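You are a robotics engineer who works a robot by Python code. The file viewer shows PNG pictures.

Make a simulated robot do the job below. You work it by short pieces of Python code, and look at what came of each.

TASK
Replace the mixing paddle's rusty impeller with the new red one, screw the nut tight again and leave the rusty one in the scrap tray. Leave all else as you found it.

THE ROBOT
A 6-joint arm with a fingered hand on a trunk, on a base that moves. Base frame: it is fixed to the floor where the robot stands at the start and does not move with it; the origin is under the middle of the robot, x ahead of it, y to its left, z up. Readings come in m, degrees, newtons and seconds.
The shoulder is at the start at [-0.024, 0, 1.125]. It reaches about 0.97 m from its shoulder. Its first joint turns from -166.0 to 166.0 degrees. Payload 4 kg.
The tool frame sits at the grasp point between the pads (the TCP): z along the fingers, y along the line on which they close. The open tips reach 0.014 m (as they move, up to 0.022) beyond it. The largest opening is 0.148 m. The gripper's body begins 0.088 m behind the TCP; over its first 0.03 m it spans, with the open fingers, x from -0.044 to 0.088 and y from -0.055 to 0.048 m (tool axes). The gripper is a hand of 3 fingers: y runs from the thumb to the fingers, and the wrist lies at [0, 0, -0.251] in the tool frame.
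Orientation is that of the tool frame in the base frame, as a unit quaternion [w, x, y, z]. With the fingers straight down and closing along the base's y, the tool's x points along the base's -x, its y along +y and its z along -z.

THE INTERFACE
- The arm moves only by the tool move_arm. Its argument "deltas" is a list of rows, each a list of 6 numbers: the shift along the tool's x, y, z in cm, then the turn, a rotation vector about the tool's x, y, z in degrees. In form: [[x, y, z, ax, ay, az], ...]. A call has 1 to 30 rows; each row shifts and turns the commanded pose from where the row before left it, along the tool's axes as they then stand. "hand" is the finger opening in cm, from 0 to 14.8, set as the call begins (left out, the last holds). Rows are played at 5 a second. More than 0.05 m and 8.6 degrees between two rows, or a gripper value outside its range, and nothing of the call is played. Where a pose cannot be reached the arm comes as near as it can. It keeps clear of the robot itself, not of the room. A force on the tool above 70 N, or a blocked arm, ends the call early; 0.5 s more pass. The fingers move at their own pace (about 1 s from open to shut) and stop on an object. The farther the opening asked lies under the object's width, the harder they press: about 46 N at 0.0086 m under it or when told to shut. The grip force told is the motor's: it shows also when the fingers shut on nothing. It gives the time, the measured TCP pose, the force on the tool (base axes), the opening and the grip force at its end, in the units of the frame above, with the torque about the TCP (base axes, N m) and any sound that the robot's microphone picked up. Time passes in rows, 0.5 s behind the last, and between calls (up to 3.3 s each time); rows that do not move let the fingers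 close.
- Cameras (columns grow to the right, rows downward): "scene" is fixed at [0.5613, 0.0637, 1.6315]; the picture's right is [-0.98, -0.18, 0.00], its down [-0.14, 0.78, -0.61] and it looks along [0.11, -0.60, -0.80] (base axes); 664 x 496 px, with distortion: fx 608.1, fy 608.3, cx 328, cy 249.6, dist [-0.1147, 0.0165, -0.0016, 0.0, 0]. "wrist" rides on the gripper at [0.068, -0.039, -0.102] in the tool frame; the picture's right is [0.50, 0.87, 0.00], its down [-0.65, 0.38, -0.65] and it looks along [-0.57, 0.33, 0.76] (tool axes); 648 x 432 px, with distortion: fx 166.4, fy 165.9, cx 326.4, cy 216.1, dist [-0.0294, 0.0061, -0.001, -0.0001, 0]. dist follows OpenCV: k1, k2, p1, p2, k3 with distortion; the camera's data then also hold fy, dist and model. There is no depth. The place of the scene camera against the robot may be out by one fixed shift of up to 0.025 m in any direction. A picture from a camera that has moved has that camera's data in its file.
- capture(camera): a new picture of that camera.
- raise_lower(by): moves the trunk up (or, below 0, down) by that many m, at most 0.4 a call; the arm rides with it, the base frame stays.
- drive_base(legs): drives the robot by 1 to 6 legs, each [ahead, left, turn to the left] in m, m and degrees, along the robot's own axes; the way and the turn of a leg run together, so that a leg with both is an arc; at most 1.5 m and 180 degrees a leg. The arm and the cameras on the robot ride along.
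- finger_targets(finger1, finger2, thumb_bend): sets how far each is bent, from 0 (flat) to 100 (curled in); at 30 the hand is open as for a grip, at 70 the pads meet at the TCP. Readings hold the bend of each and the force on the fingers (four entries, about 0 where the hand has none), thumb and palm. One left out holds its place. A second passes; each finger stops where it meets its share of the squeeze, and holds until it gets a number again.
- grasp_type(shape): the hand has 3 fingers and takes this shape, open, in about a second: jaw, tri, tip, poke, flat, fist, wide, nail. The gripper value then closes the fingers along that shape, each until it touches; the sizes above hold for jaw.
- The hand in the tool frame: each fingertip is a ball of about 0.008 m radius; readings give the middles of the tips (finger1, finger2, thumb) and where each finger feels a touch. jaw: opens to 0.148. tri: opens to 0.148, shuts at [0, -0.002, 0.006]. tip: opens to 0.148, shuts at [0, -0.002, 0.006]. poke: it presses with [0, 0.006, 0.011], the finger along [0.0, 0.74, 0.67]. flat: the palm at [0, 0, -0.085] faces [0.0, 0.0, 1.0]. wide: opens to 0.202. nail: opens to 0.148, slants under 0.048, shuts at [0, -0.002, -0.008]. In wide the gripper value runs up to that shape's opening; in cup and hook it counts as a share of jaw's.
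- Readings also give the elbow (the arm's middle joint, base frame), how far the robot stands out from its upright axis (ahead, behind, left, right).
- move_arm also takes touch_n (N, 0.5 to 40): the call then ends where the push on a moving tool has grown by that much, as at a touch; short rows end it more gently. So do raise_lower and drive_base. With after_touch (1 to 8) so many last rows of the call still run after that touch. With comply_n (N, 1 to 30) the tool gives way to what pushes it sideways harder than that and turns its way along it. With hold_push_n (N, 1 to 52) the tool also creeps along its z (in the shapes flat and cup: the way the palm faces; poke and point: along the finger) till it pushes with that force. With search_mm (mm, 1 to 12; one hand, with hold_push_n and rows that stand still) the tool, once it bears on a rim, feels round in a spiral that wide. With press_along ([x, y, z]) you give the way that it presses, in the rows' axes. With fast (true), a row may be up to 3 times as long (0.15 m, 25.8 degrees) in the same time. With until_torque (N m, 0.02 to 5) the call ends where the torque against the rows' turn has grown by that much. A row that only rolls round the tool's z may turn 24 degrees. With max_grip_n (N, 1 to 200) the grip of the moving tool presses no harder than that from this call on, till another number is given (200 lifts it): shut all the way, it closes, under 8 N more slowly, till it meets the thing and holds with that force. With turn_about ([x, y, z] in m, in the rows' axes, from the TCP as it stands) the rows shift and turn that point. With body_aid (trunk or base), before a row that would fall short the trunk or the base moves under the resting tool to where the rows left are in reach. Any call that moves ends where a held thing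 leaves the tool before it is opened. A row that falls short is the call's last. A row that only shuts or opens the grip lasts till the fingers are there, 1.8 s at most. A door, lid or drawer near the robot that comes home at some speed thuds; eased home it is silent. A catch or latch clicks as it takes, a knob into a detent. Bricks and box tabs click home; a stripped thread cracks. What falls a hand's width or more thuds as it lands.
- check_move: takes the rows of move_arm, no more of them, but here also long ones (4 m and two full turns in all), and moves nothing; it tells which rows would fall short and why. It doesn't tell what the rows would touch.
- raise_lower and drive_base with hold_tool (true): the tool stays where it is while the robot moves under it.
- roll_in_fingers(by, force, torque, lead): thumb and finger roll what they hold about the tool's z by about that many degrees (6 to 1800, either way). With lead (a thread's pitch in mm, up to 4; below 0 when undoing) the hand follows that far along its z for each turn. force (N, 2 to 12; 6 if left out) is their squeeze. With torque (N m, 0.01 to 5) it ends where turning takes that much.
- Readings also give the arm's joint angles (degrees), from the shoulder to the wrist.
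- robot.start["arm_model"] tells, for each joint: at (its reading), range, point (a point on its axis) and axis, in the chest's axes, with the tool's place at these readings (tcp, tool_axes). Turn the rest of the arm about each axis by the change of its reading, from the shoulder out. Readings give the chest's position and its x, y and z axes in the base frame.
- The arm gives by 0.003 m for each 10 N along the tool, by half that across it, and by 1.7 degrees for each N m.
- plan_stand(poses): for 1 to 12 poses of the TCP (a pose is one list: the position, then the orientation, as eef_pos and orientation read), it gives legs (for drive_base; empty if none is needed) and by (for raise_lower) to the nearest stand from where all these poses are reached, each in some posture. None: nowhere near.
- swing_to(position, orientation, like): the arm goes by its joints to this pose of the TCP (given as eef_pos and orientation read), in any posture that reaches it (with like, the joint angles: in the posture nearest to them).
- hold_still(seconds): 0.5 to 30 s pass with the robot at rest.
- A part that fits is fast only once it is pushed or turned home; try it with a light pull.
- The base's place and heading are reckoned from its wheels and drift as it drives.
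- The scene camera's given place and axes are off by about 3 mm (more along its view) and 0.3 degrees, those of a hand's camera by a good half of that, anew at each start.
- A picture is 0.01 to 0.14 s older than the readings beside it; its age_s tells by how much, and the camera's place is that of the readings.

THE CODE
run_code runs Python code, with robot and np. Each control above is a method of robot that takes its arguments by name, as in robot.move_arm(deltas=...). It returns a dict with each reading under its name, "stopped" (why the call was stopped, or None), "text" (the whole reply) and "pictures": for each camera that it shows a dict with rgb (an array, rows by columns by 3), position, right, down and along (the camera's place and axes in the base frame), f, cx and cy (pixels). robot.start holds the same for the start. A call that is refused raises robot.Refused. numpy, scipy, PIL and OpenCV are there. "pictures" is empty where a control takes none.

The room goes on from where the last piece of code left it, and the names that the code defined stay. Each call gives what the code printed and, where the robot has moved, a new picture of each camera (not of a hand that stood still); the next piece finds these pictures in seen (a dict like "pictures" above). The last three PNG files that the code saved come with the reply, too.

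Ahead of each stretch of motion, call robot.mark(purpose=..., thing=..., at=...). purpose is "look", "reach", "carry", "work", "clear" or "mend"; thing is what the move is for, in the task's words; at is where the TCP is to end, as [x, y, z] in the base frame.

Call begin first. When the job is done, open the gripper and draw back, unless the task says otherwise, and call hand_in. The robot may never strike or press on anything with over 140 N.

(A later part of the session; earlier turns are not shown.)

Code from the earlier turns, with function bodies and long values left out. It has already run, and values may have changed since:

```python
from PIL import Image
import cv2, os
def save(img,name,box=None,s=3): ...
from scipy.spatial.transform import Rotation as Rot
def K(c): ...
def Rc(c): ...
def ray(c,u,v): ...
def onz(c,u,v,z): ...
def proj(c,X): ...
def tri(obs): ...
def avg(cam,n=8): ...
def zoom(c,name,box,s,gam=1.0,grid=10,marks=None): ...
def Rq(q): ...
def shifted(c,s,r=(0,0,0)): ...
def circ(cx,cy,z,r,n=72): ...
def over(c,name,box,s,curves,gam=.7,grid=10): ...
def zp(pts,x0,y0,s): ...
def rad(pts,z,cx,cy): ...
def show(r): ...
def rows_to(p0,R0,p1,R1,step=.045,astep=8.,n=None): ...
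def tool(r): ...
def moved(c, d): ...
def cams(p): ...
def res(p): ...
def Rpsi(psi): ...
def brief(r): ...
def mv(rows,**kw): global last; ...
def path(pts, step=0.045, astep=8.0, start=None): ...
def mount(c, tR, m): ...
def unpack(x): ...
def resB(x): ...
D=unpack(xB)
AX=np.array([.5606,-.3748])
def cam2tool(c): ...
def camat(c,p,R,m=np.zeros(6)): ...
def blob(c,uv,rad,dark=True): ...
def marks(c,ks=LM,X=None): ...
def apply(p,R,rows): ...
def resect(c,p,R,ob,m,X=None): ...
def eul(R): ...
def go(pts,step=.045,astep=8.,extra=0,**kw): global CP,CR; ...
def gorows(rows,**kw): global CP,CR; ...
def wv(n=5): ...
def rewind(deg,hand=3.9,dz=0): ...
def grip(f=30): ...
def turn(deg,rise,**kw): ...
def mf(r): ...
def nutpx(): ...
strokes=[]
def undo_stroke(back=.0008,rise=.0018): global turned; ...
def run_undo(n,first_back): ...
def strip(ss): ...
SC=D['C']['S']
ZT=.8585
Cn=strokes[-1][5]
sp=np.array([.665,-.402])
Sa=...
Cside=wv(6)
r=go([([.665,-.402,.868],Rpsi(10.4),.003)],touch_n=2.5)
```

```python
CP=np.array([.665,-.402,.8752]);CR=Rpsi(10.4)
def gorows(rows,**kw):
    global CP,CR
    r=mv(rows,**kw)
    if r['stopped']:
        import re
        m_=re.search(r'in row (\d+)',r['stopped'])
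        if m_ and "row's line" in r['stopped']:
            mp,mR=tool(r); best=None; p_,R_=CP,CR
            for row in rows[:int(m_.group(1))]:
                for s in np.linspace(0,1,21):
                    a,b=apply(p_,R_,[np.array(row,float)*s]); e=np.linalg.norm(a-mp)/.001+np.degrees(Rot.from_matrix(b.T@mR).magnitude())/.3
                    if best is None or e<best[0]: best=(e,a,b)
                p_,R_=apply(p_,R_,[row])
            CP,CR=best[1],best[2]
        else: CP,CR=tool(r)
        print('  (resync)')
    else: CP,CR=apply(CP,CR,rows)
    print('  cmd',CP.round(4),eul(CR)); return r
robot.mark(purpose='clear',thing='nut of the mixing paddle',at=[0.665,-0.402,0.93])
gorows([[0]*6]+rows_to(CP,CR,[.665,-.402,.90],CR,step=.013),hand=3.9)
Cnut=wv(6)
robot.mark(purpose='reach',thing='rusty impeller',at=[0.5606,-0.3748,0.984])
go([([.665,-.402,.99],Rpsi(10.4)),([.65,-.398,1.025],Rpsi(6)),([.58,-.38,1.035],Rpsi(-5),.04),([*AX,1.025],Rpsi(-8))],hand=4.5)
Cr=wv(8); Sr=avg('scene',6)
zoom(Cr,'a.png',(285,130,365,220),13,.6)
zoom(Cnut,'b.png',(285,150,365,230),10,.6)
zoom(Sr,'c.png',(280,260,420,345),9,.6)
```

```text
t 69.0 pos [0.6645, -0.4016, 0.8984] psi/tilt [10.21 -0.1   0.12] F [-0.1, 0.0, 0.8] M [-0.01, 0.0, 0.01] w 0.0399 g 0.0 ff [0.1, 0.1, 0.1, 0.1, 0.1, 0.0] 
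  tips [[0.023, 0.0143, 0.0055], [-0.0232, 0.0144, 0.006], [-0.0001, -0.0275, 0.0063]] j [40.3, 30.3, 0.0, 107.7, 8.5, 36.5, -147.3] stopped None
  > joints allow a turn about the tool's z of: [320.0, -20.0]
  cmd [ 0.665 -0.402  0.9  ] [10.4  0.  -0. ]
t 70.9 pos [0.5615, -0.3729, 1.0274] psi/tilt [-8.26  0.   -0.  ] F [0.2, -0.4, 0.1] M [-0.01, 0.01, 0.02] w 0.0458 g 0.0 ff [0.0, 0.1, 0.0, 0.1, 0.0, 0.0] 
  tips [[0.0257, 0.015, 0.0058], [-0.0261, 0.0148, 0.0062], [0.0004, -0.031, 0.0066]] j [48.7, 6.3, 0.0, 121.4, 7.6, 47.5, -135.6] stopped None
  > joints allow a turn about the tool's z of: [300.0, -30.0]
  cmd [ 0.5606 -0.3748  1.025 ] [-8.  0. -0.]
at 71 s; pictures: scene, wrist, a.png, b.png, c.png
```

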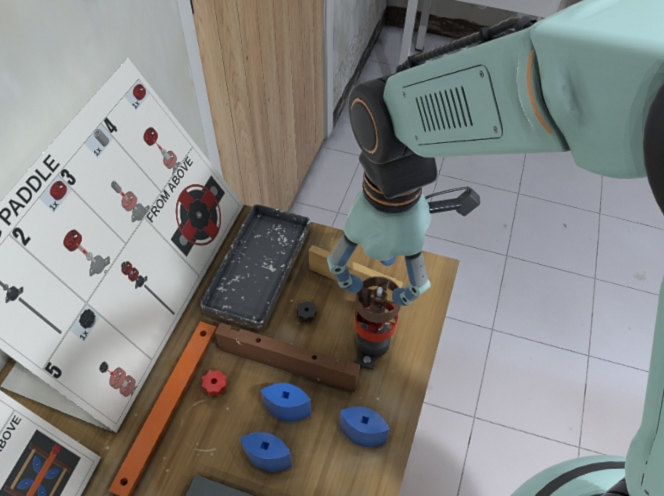

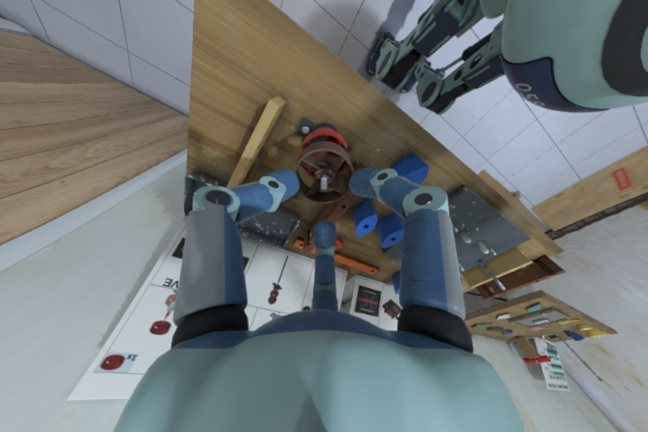

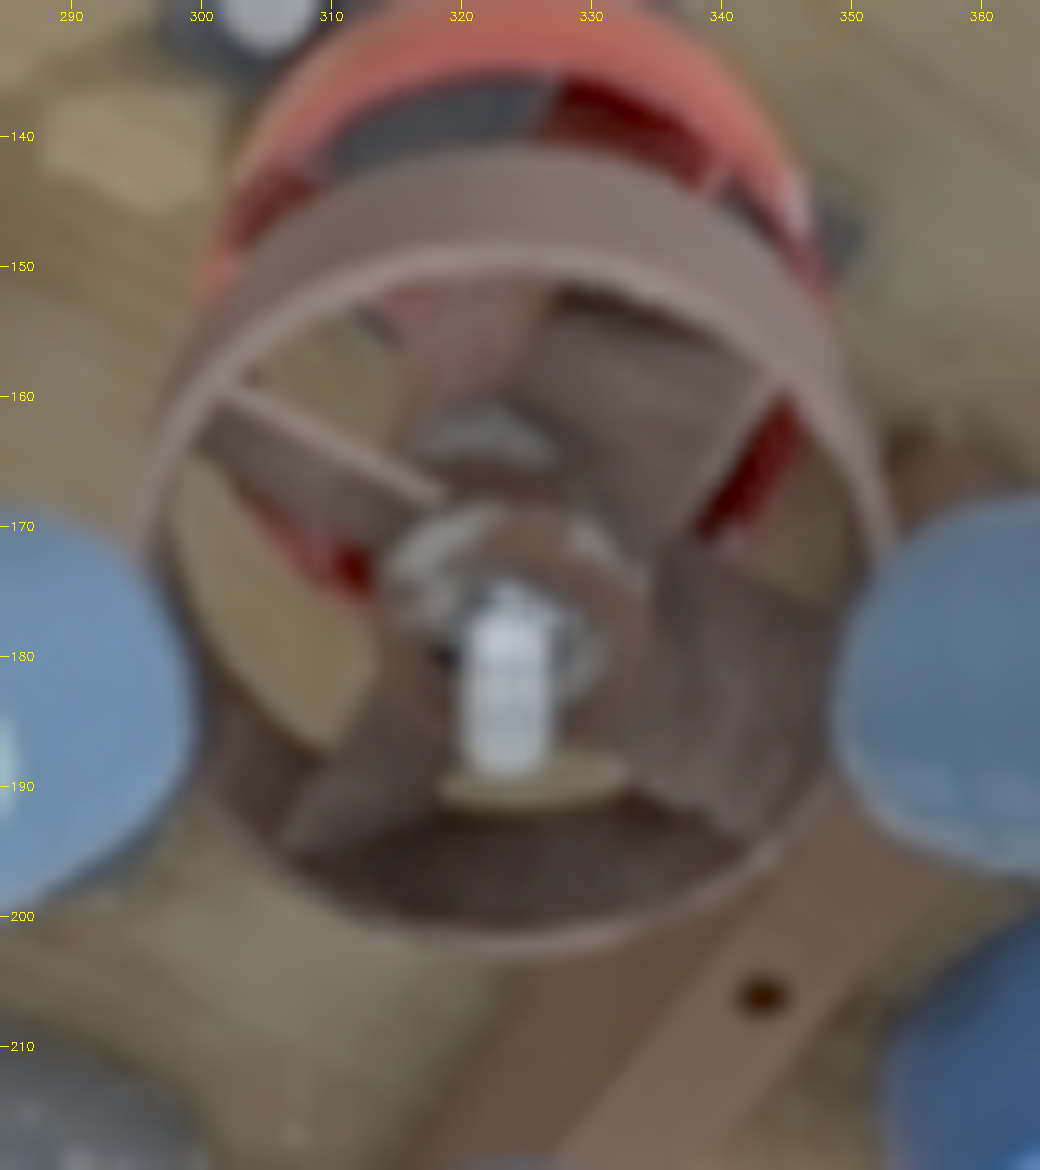

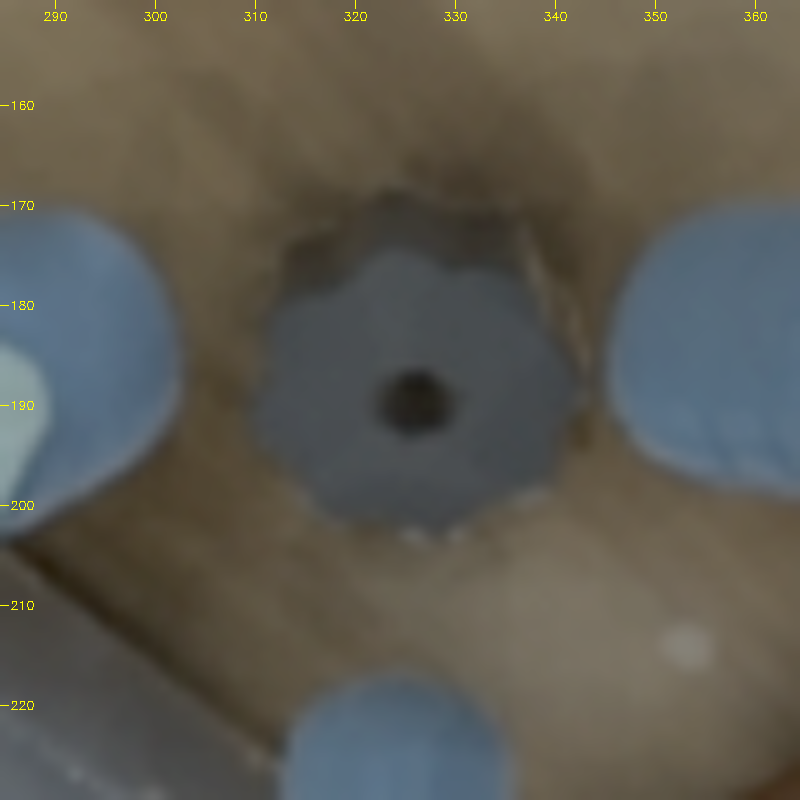

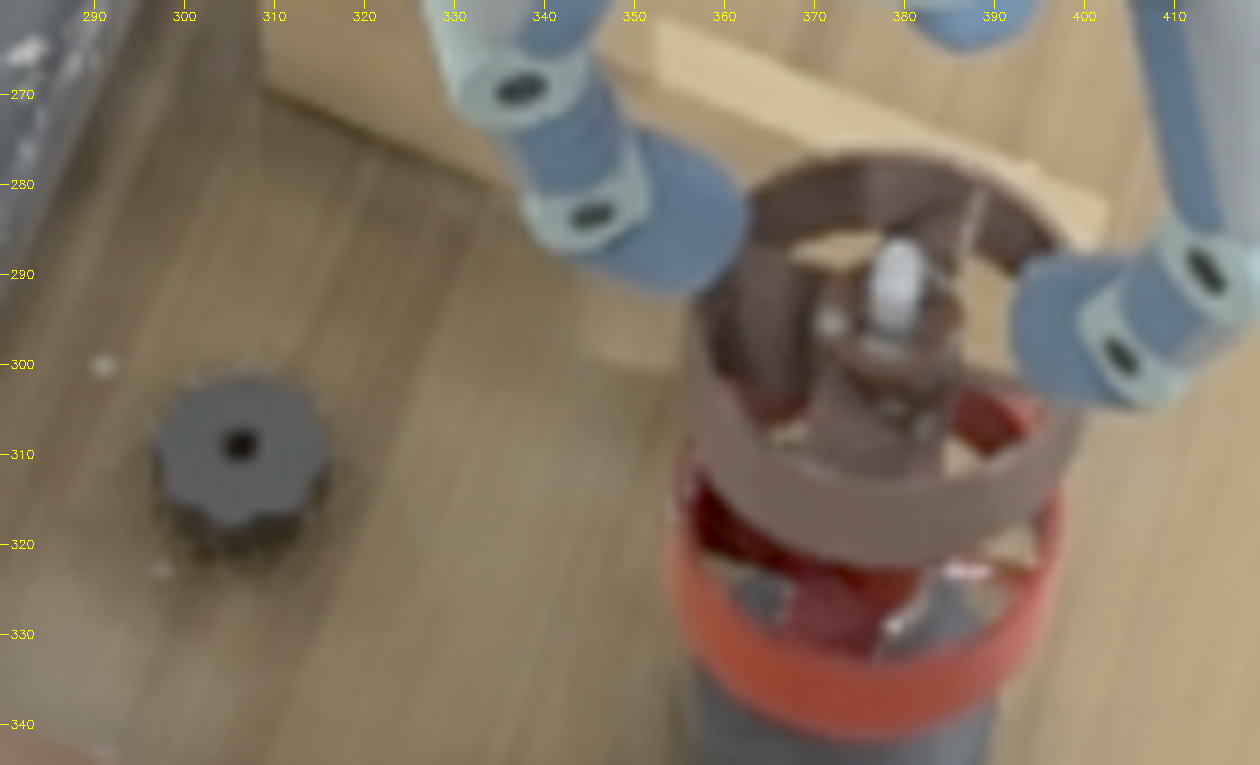

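```python
def ortho(c,cx,cy,z,half=.035,n=700,gam=.6,circles=(),ticks=True):
    xs=np.linspace(-half,half,n); X,Y=np.meshgrid(cx+xs,cy-xs)   # x to the right, y up
    q=proj(c,np.c_[X.ravel(),Y.ravel(),np.full(n*n,z)]).astype(np.float32)
    a=cv2.remap((255*(c['rgb']/255.)**gam).astype(np.uint8),q[:,0].reshape(n,n),q[:,1].reshape(n,n),cv2.INTER_CUBIC)
    s=(n-1)/2/half; m=(n-1)/2
    for r_ in circles:
        for t in np.arange(0,360,5): cv2.circle(a,(int(m+s*r_*np.cos(np.radians(t))),int(m-s*r_*np.sin(np.radians(t)))),1,(0,255,0),-1)
    if ticks:
        for t in range(0,360,15): cv2.putText(a,str(t),(int(m+.93*m*np.cos(np.radians(t)))-10,int(m-.93*m*np.sin(np.radians(t)))+4),0,.4,(255,255,0),1)
    cv2.drawMarker(a,(int(m),int(m)),(255,0,0),0,10); return a
def put(name,*ims): Image.fromarray(np.hstack(ims)).save(name)
def withrgb(c,d): c=dict(c); c['rgb']=d['rgb']; return c
put('a.png',ortho(Cr,*AX,.982,circles=(.029,.027,.01)),ortho(withrgb(SC,Sa),*AX,.982,circles=(.029,.027,.01)))
put('b.png',ortho(SC,.752,-.474,ZT+.02,half=.13,ticks=False,gam=.8),ortho(Cn,.752,-.474,ZT+.02,half=.13,ticks=False,gam=.8))
print('sheet foot',onz(SC,243,204,ZT).round(3),onz(SC,116,431,ZT).round(3))
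print('nut',tri([(SC,306.2,309),(Cnut,326,189.7)]))
print('shaft top',tri([(SC,379.3,287.6),(Cr,323.5,186.5)]), onz(Cr,323.5,186.5,.998))
```

```text
sheet foot [ 0.811 -0.598  0.858] [ 0.877 -0.181  0.858]
nut (array([ 0.66281183, -0.40133309,  0.87788671]), [0.0007, 0.0007])
shaft top (array([ 0.5606629 , -0.37581653,  0.99696503]), [0.0001, 0.0001]) [ 0.56001192 -0.37599776  0.998     ]
at 71 s; pictures: a.png, b.png
```

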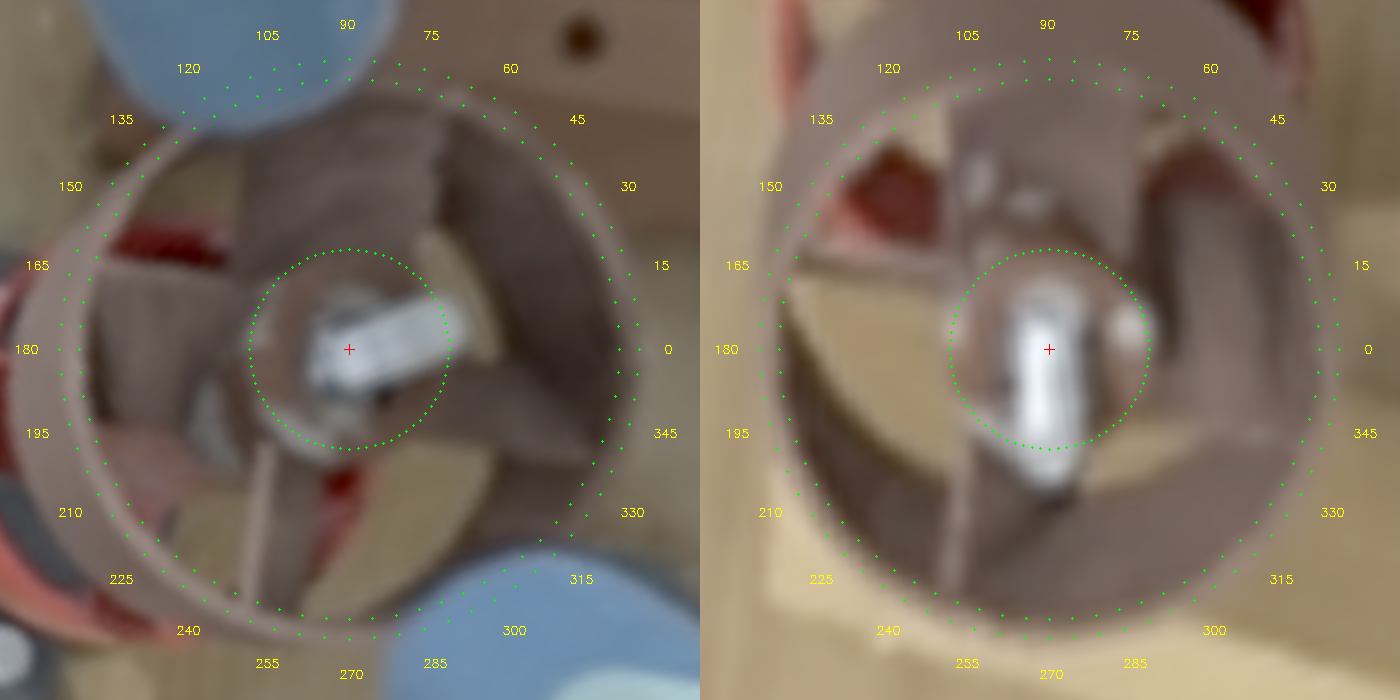

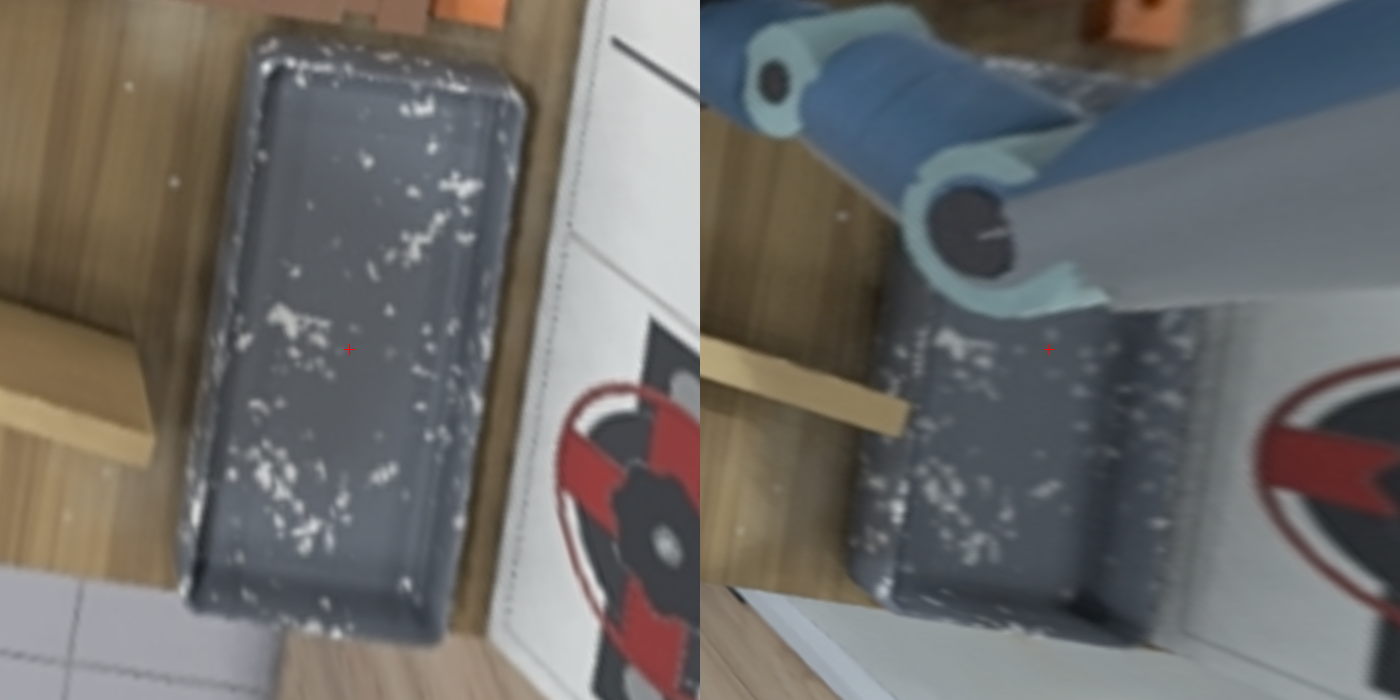

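```python
robot.mark(purpose='reach',thing='rusty impeller',at=[0.5606,-0.376,0.9835])
go([([.5606,-.376,1.005],Rpsi(-8),.01),([.5606,-.376,.9835],Rpsi(-8),.008)],hand=7.2,touch_n=6)
Cg0=wv(6)
r=gorows([[0]*6]*3,hand=0,max_grip_n=15)
Cg=wv(6)
put('a.png',ortho(Cg0,*AX,.982,half=.045,circles=(.029,.027,.01)),ortho(Cg,*AX,.982,half=.045,circles=(.029,.027,.01)))
zoom(Cg,'b.png',(275,145,375,245),10,.6)
```

```text
t 72.9 pos [0.5606, -0.3756, 0.9823] psi/tilt [-8.26  0.11  0.01] F [-0.5, 0.2, 0.8] M [-0.03, -0.04, 0.0] w 0.0716 g 0.1 ff [0.1, 0.0, 0.1, 0.0, 0.1, 0.1] 
  tips [[0.0378, 0.0221, 0.0058], [-0.0378, 0.0218, 0.0061], [-0.0009, -0.0438, 0.006]] j [48.2, 11.2, 0.0, 123.7, 8.5, 40.5, -136.5] stopped None
  > joints allow a turn about the tool's z of: [310.0, -30.0]
  cmd [ 0.5606 -0.376   0.9835] [-8.  0. -0.]
t 74.4 pos [0.5606, -0.3757, 0.9823] psi/tilt [-8.26  0.12 -0.11] F [0.1, -0.4, -0.1] M [0.0, -0.03, 0.02] w 0.0529 g 15.0 ff [13.5, 13.1, 0.0, 0.1, 11.7, 0.1] 
  tips [[0.0305, 0.017, 0.0052], [-0.03, 0.0158, 0.0058], [0.0005, -0.0327, 0.0064]] j [48.2, 11.2, 0.0, 123.7, 8.5, 40.5, -136.5] stopped None
  > mean force: [0.29, -0.08, 0.21]
  > touch: [[0.0263, 0.0153, 0.0048], [-0.0255, 0.0149, 0.0064], [0.0006, -0.0287, 0.0055]]
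  > joints allow a turn about the tool's z of: [310.0, -30.0]
  cmd [ 0.5606 -0.376   0.9835] [-8.  0. -0.]
at 74 s; pictures: scene, wrist, a.png, b.png
```

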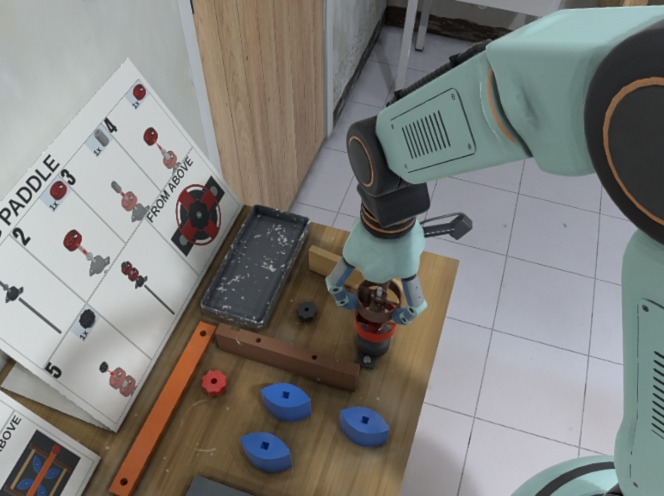

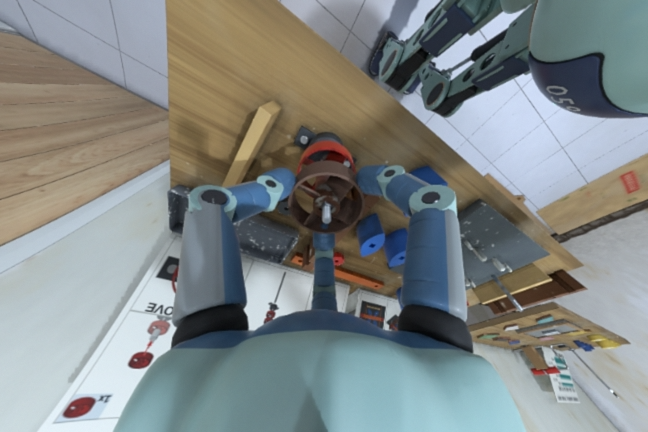

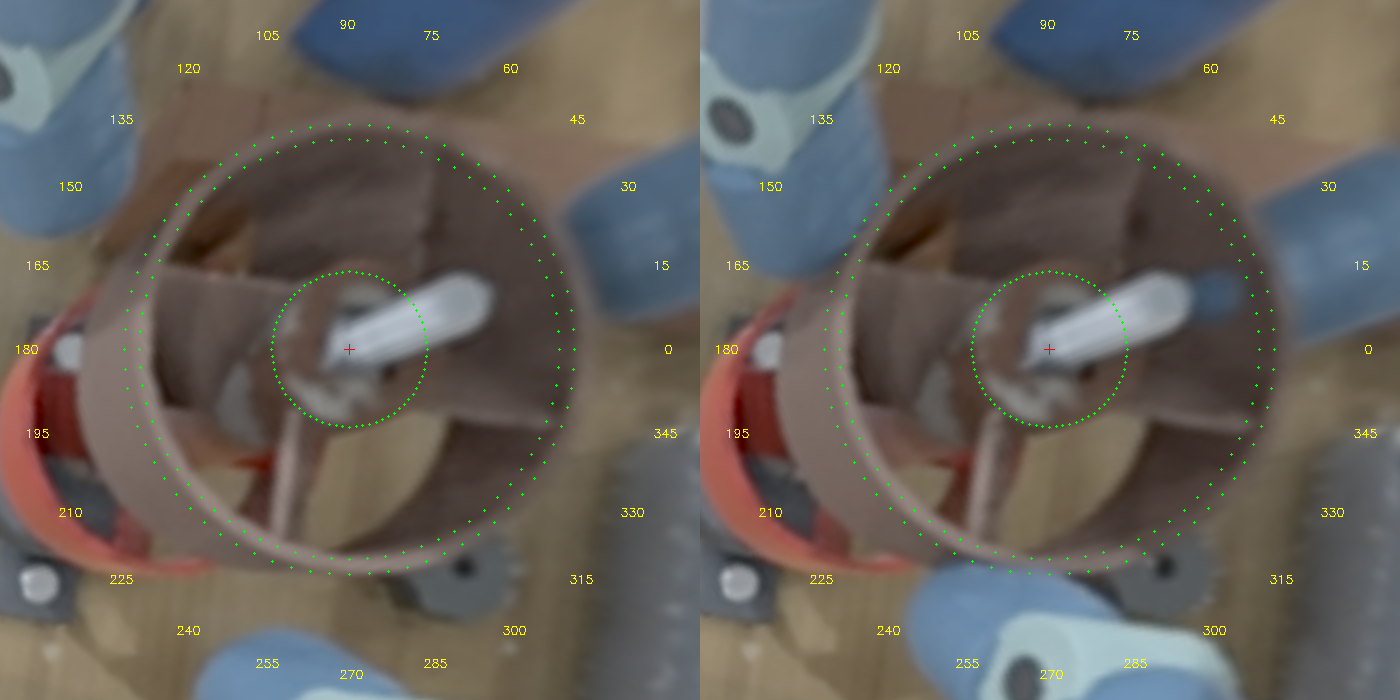

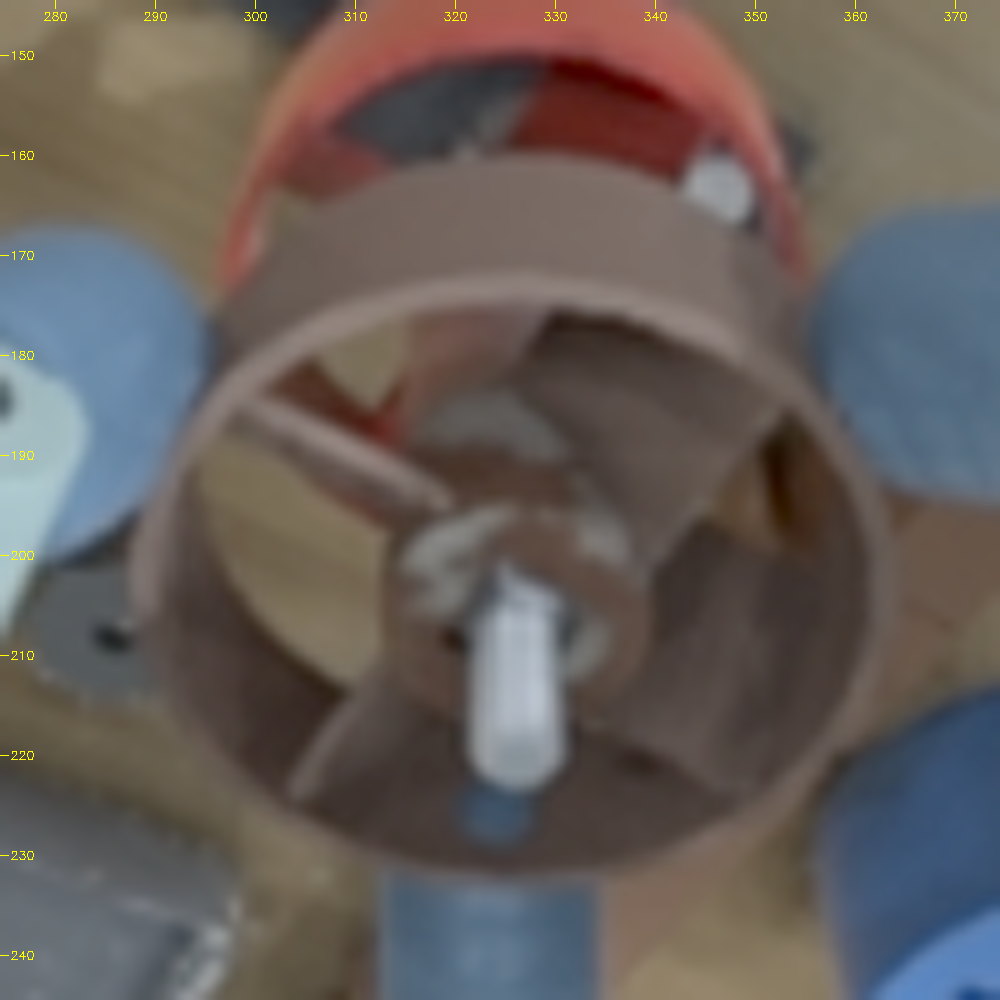

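```python
robot.mark(purpose='carry',thing='rusty impeller',at=[0.757,-0.44,0.882])
r=go([([.5606,-.376,1.037],Rpsi(-8),.006)],touch_n=12)
Cl=wv(8); Sl=avg('scene',8)
zoom(Cl,'a.png',(275,125,375,245),9,.6)
zoom(Sl,'b.png',(345,245,415,335),12,.6)
```

```text
t 77.0 pos [0.5611, -0.3738, 1.0365] psi/tilt [-8.26  0.12 -0.11] F [-0.3, 0.5, -1.1] M [0.02, 0.05, -0.03] w 0.052 g 14.9 ff [14.4, 14.3, 0.0, 0.0, 11.1, 0.1] 
  tips [[0.0311, 0.0182, 0.0057], [-0.0291, 0.0165, 0.0072], [-0.0005, -0.0317, 0.0061]] j [48.9, 5.8, 0.0, 120.3, 7.3, 49.2, -135.5] stopped None
  > touch: [[0.0264, 0.0158, 0.0059], [-0.0242, 0.0158, 0.0056], [0.0009, -0.0264, 0.0051]]
  > joints allow a turn about the tool's z of: [300.0, -30.0]
  cmd [ 0.5606 -0.376   1.037 ] [-8.  0. -0.]
at 77 s; pictures: scene, wrist, a.png, b.png
```

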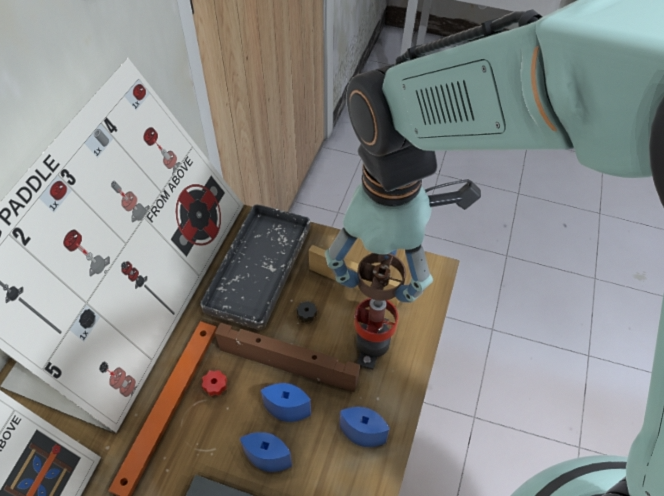

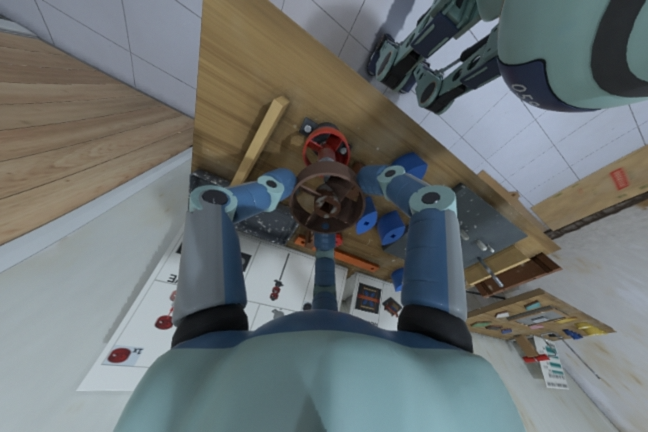

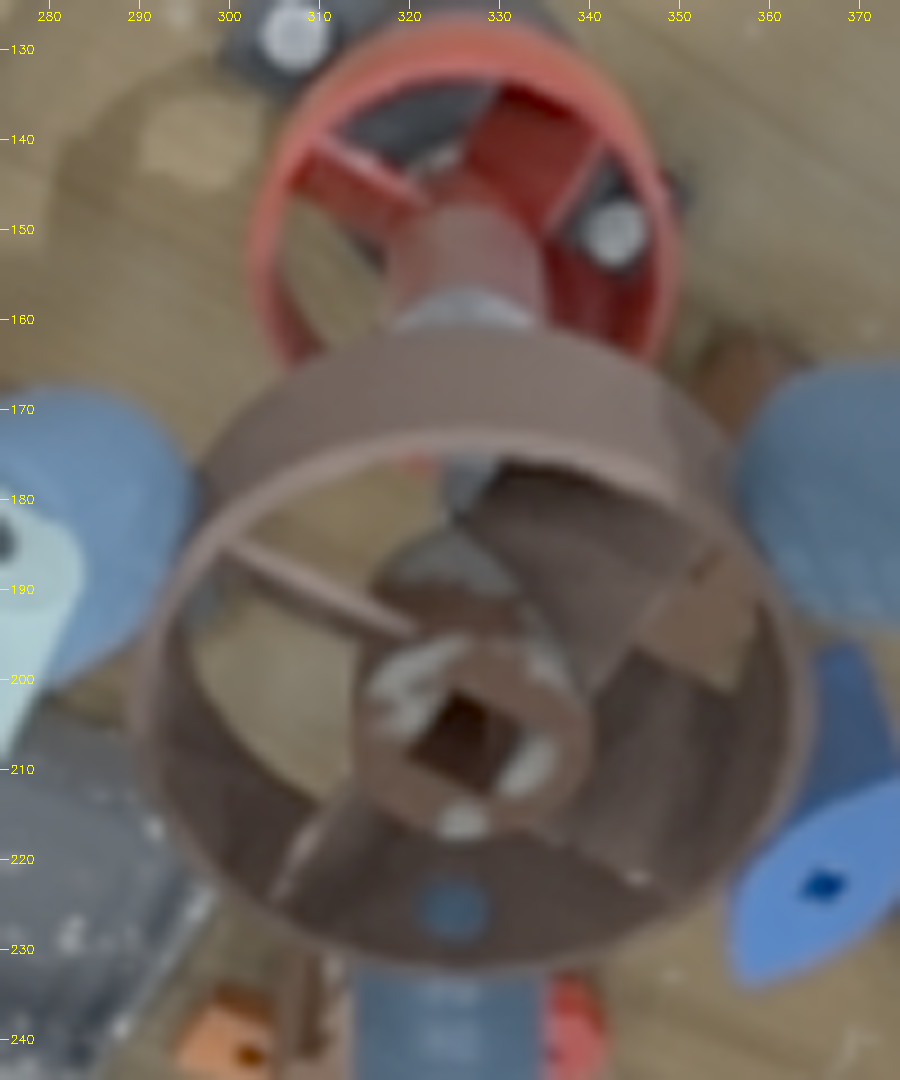

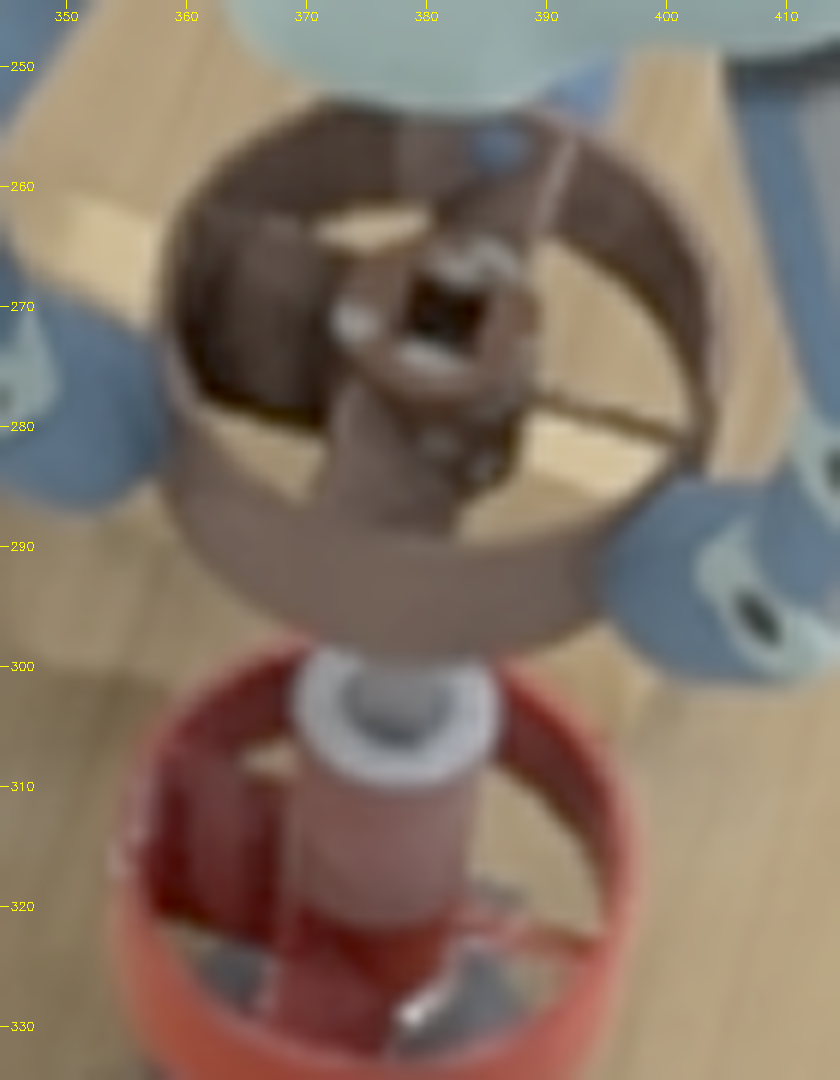

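```python
go([([.63,-.40,1.04],Rpsi(-8),.04),([.72,-.428,1.0],Rpsi(-8)),([.752,-.438,.95],Rpsi(-8),.035),([.757,-.44,.912],Rpsi(-8),.02)])
Ct=wv(6); St=avg('scene',8)
zoom(Ct,'a.png',(200,110,450,300),5,.6)
zoom(St,'b.png',(345,265,415,345),12,.6)
```

```text
t 79.2 pos [0.7585, -0.4413, 0.9114] psi/tilt [-8.26  0.11  0.01] F [-0.4, -0.6, -1.6] M [0.01, 0.02, 0.01] w 0.0514 g 15.2 ff [14.8, 13.8, 0.0, 0.0, 10.9, 0.0] 
  tips [[0.0311, 0.0182, 0.0057], [-0.0293, 0.0185, 0.0061], [-0.0005, -0.0317, 0.0061]] j [37.3, 40.2, 0.0, 83.9, 5.8, 50.1, -122.8] stopped None
  > touch: [[0.0261, 0.017, 0.0065], [-0.0238, 0.0163, 0.0059], [0.0012, -0.0269, 0.0047]]
  > joints allow a turn about the tool's z of: [290.0, -50.0]
  cmd [ 0.757 -0.44   0.912] [-8.  0. -0.]
at 79 s; pictures: scene, wrist, a.png, b.png
```

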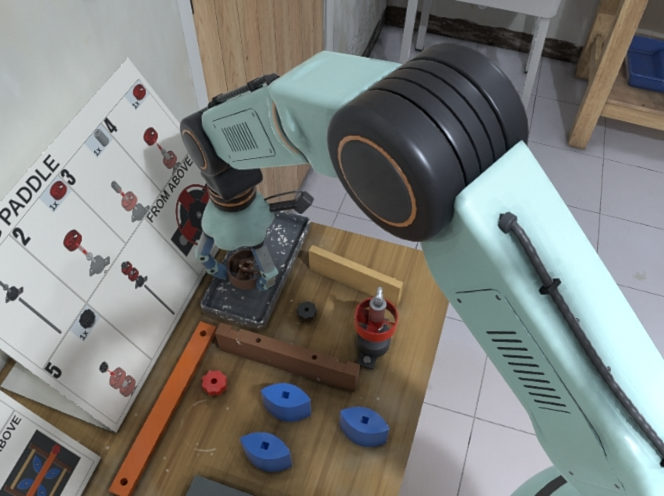

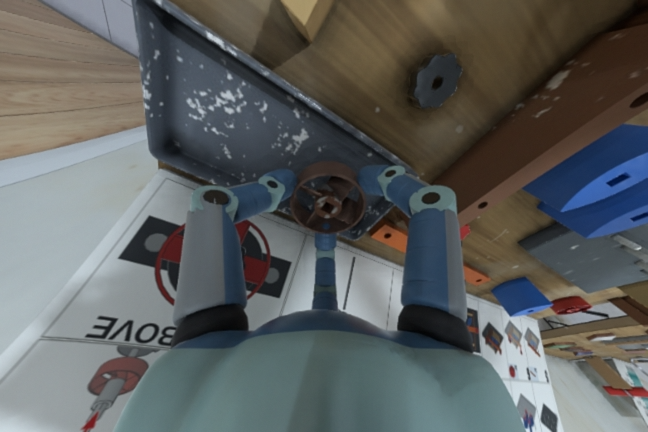

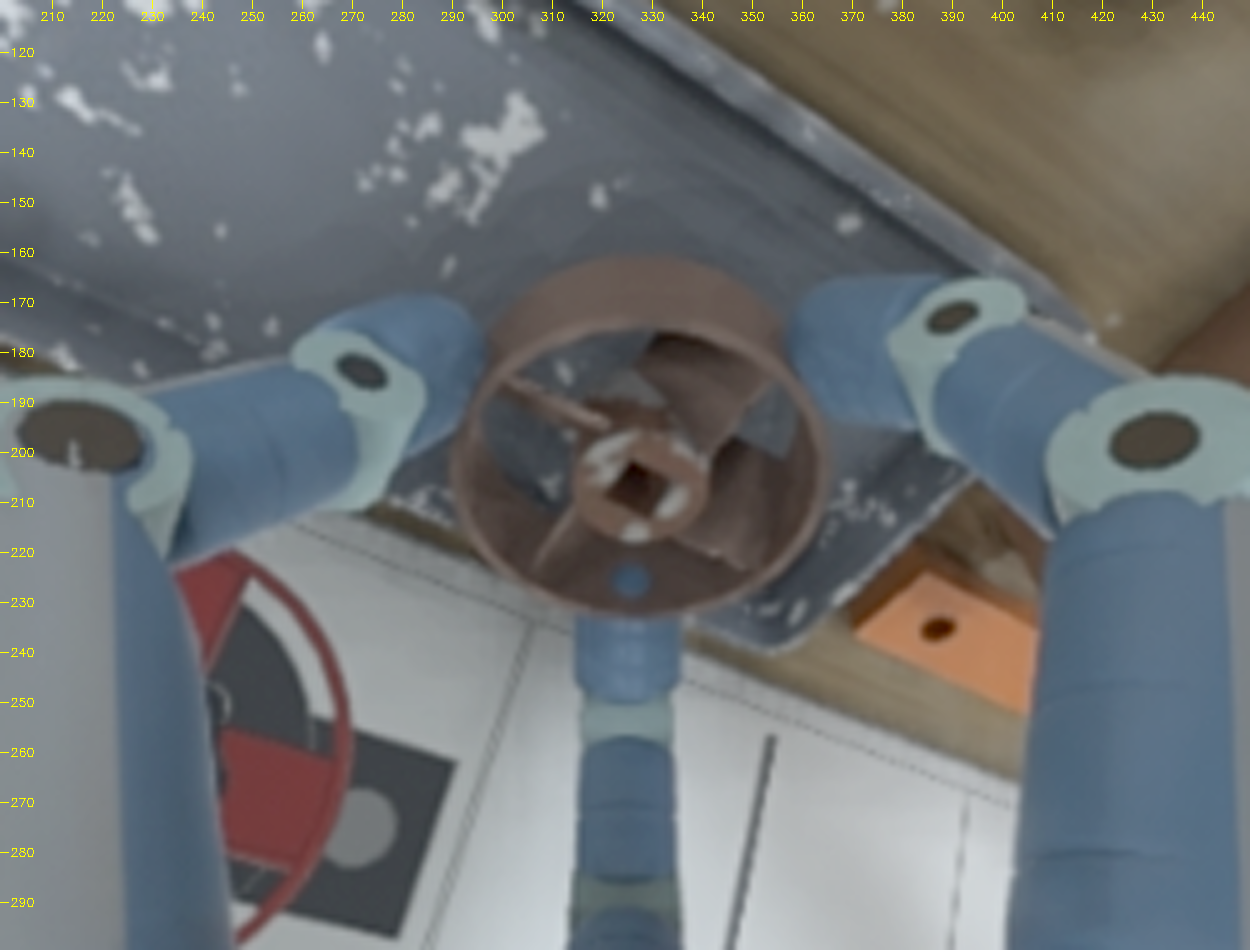

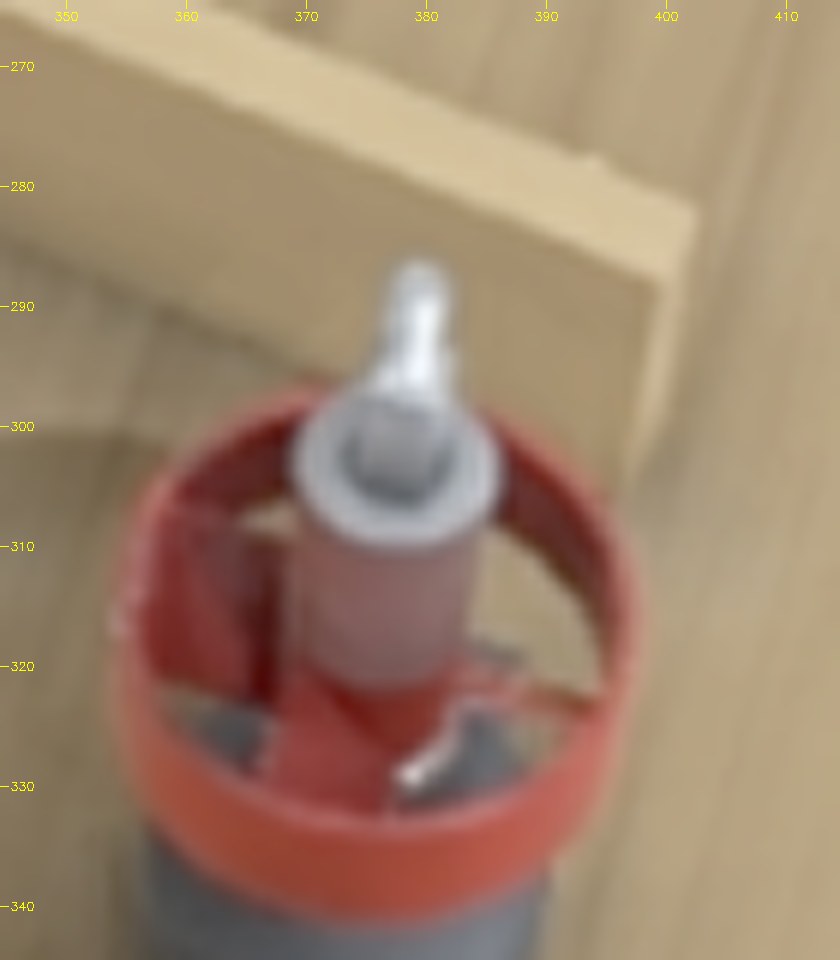

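```python
r=go([([.7565,-.44,.878],Rpsi(-8),.004)],touch_n=3)
Ct2=wv(6)
zoom(Ct2,'a.png',(220,120,440,290),5,.6)
zoom(avg('scene',5),'b.png',(190,230,300,335),8,.6)
```

```text
t 81.6 pos [0.7558, -0.4394, 0.8811] psi/tilt [-8.26  0.11  0.01] F [0.2, 0.4, 0.9] M [0.02, 0.01, -0.01] w 0.0522 g 14.9 ff [15.9, 14.8, 0.0, 0.0, 10.8, 0.0] 
  tips [[0.0307, 0.0186, 0.0063], [-0.0293, 0.0185, 0.0061], [0.0002, -0.0305, 0.0052]] j [37.1, 42.7, 0.0, 85.0, 6.1, 46.6, -123.1] stopped stopped in row 9: the force on the tool changed by as much as was asked; the commanded pose now lies on the row's line, as far along as the tool got
  > touch: [[0.0264, 0.0175, 0.0057], [-0.0245, 0.017, 0.0062], [0.0011, -0.0257, 0.0047]]
  > joints allow a turn about the tool's z of: [290.0, -50.0]
  > stopped in row 9: the force on the tool changed by as much as was asked; the commanded pose now lies on the row's line, as far along as the tool got
  (resync)
  cmd [ 0.7565 -0.44    0.881 ] [-8.  0. -0.]
at 82 s; pictures: scene, wrist, a.png, b.png
```

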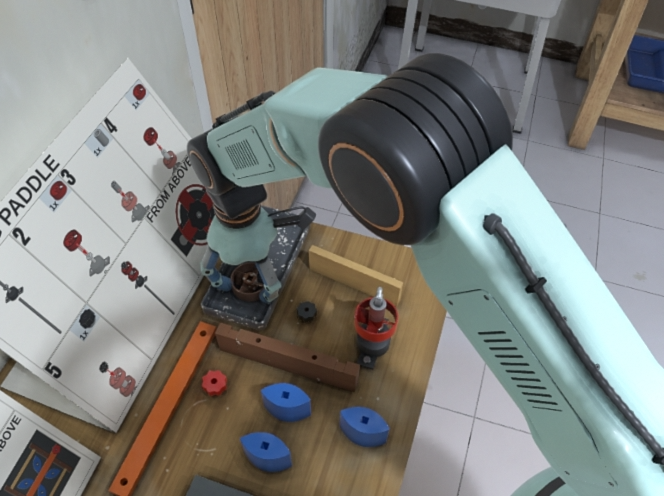

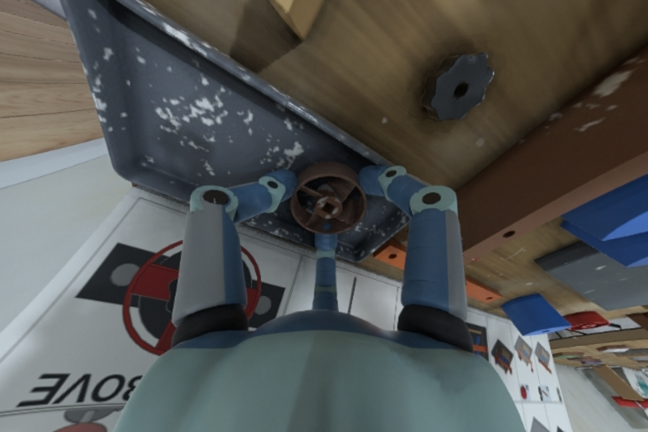

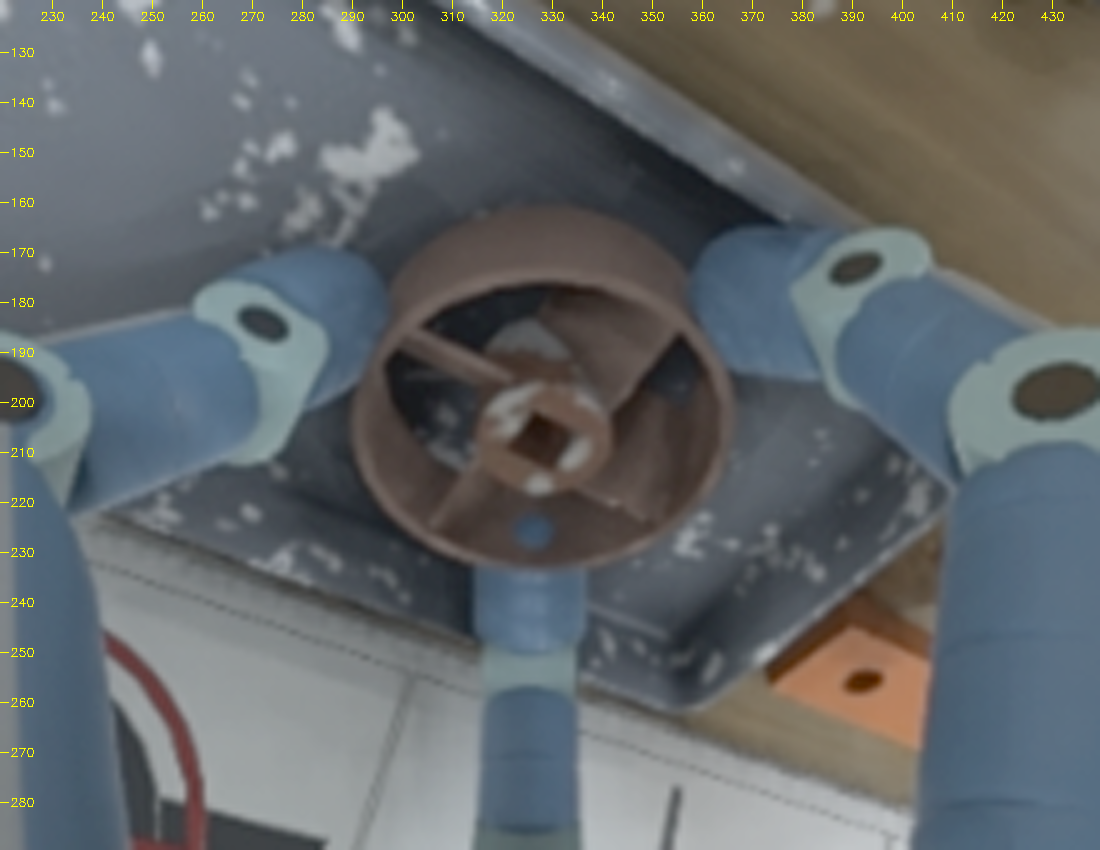

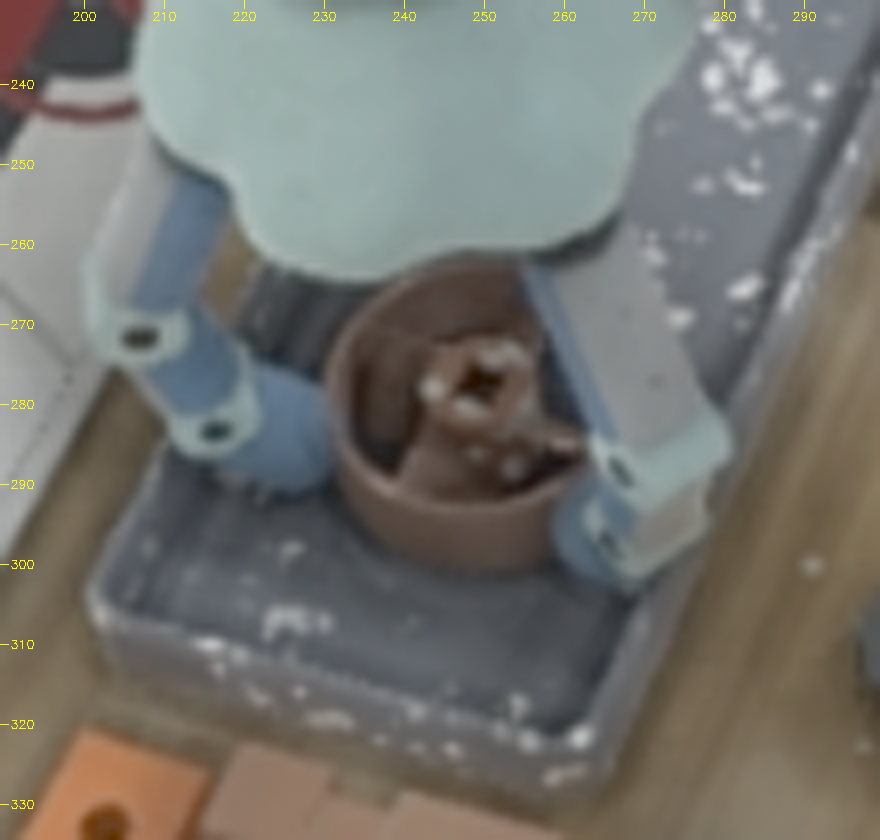

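```python
robot.mark(purpose='clear',thing='rusty impeller',at=[0.7565,-0.44,0.92])
gorows([[0]*6]+rows_to(CP,CR,[.7565,-.44,.915],CR,step=.012),hand=6.2)
robot.mark(purpose='reach',thing='new red impeller',at=[0.845,0.198,0.881])
pts=[([.757,-.425,.975],Rpsi(-8),.035),([.76,-.37,1.035],Rpsi(-7)),([.77,-.28,1.06],Rpsi(-6),.048),([.82,.10,1.06],Rpsi(0),.048),([.838,.175,1.02],Rpsi(2),.045),([.845,.198,.96],Rpsi(2),.025)]
rows=path(pts,start=(CP,CR)); print(len(rows)); ck=robot.check_move(deltas=rows)['text']; print(ck)
if ck.startswith('every row'):
    gorows(rows,hand=7.4)
    Cw=wv(8)
    zoom(Cw,'a.png',(260,100,390,230),8,.6)
    put('b.png',ortho(Cw,.845,.198,.88,half=.045,circles=(.029,.027,.01)),ortho(Cw,.845,.198,.9085,half=.14,circles=(.075,)))
```

```text
t 83.5 pos [0.7557, -0.4399, 0.9158] psi/tilt [-8.26  0.01 -0.11] F [-0.3, -0.7, -0.1] M [0.01, 0.02, 0.02] w 0.0613 g 0.0 ff [0.0, 0.2, 0.0, 0.0, 0.0, 0.1] 
  tips [[0.0338, 0.0199, 0.006], [-0.0326, 0.0198, 0.0055], [0.0009, -0.0388, 0.0063]] j [37.5, 39.5, 0.0, 84.6, 5.8, 50.1, -123.0] stopped None
  > joints allow a turn about the tool's z of: [290.0, -50.0]
  cmd [ 0.7565 -0.44    0.915 ] [-8.  0. -0.]
19
every row is in reach
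fingertips at the last pose, as now bent (base frame): [[0.812, 0.217, 0.955], [0.879, 0.219, 0.955], [0.848, 0.159, 0.955]]
t 87.8 pos [0.849, 0.2005, 0.9605] psi/tilt [ 1.72  0.11 -0.  ] F [0.7, -0.8, -0.3] M [-0.04, 0.02, 0.02] w 0.073 g 0.0 ff [0.1, 0.0, 0.0, 0.1, 0.0, 0.0] 
  tips [[0.0393, 0.0229, 0.0056], [-0.0389, 0.0223, 0.0059], [0.0002, -0.0447, 0.0056]] j [-28.4, 42.2, 0.0, 69.7, -4.0, 61.6, -61.9] stopped None
  > joints allow a turn about the tool's z of: [230.0, -110.0]
  cmd [0.845 0.198 0.96 ] [ 2.  0. -0.]
at 88 s; pictures: scene, wrist, a.png, b.png
```

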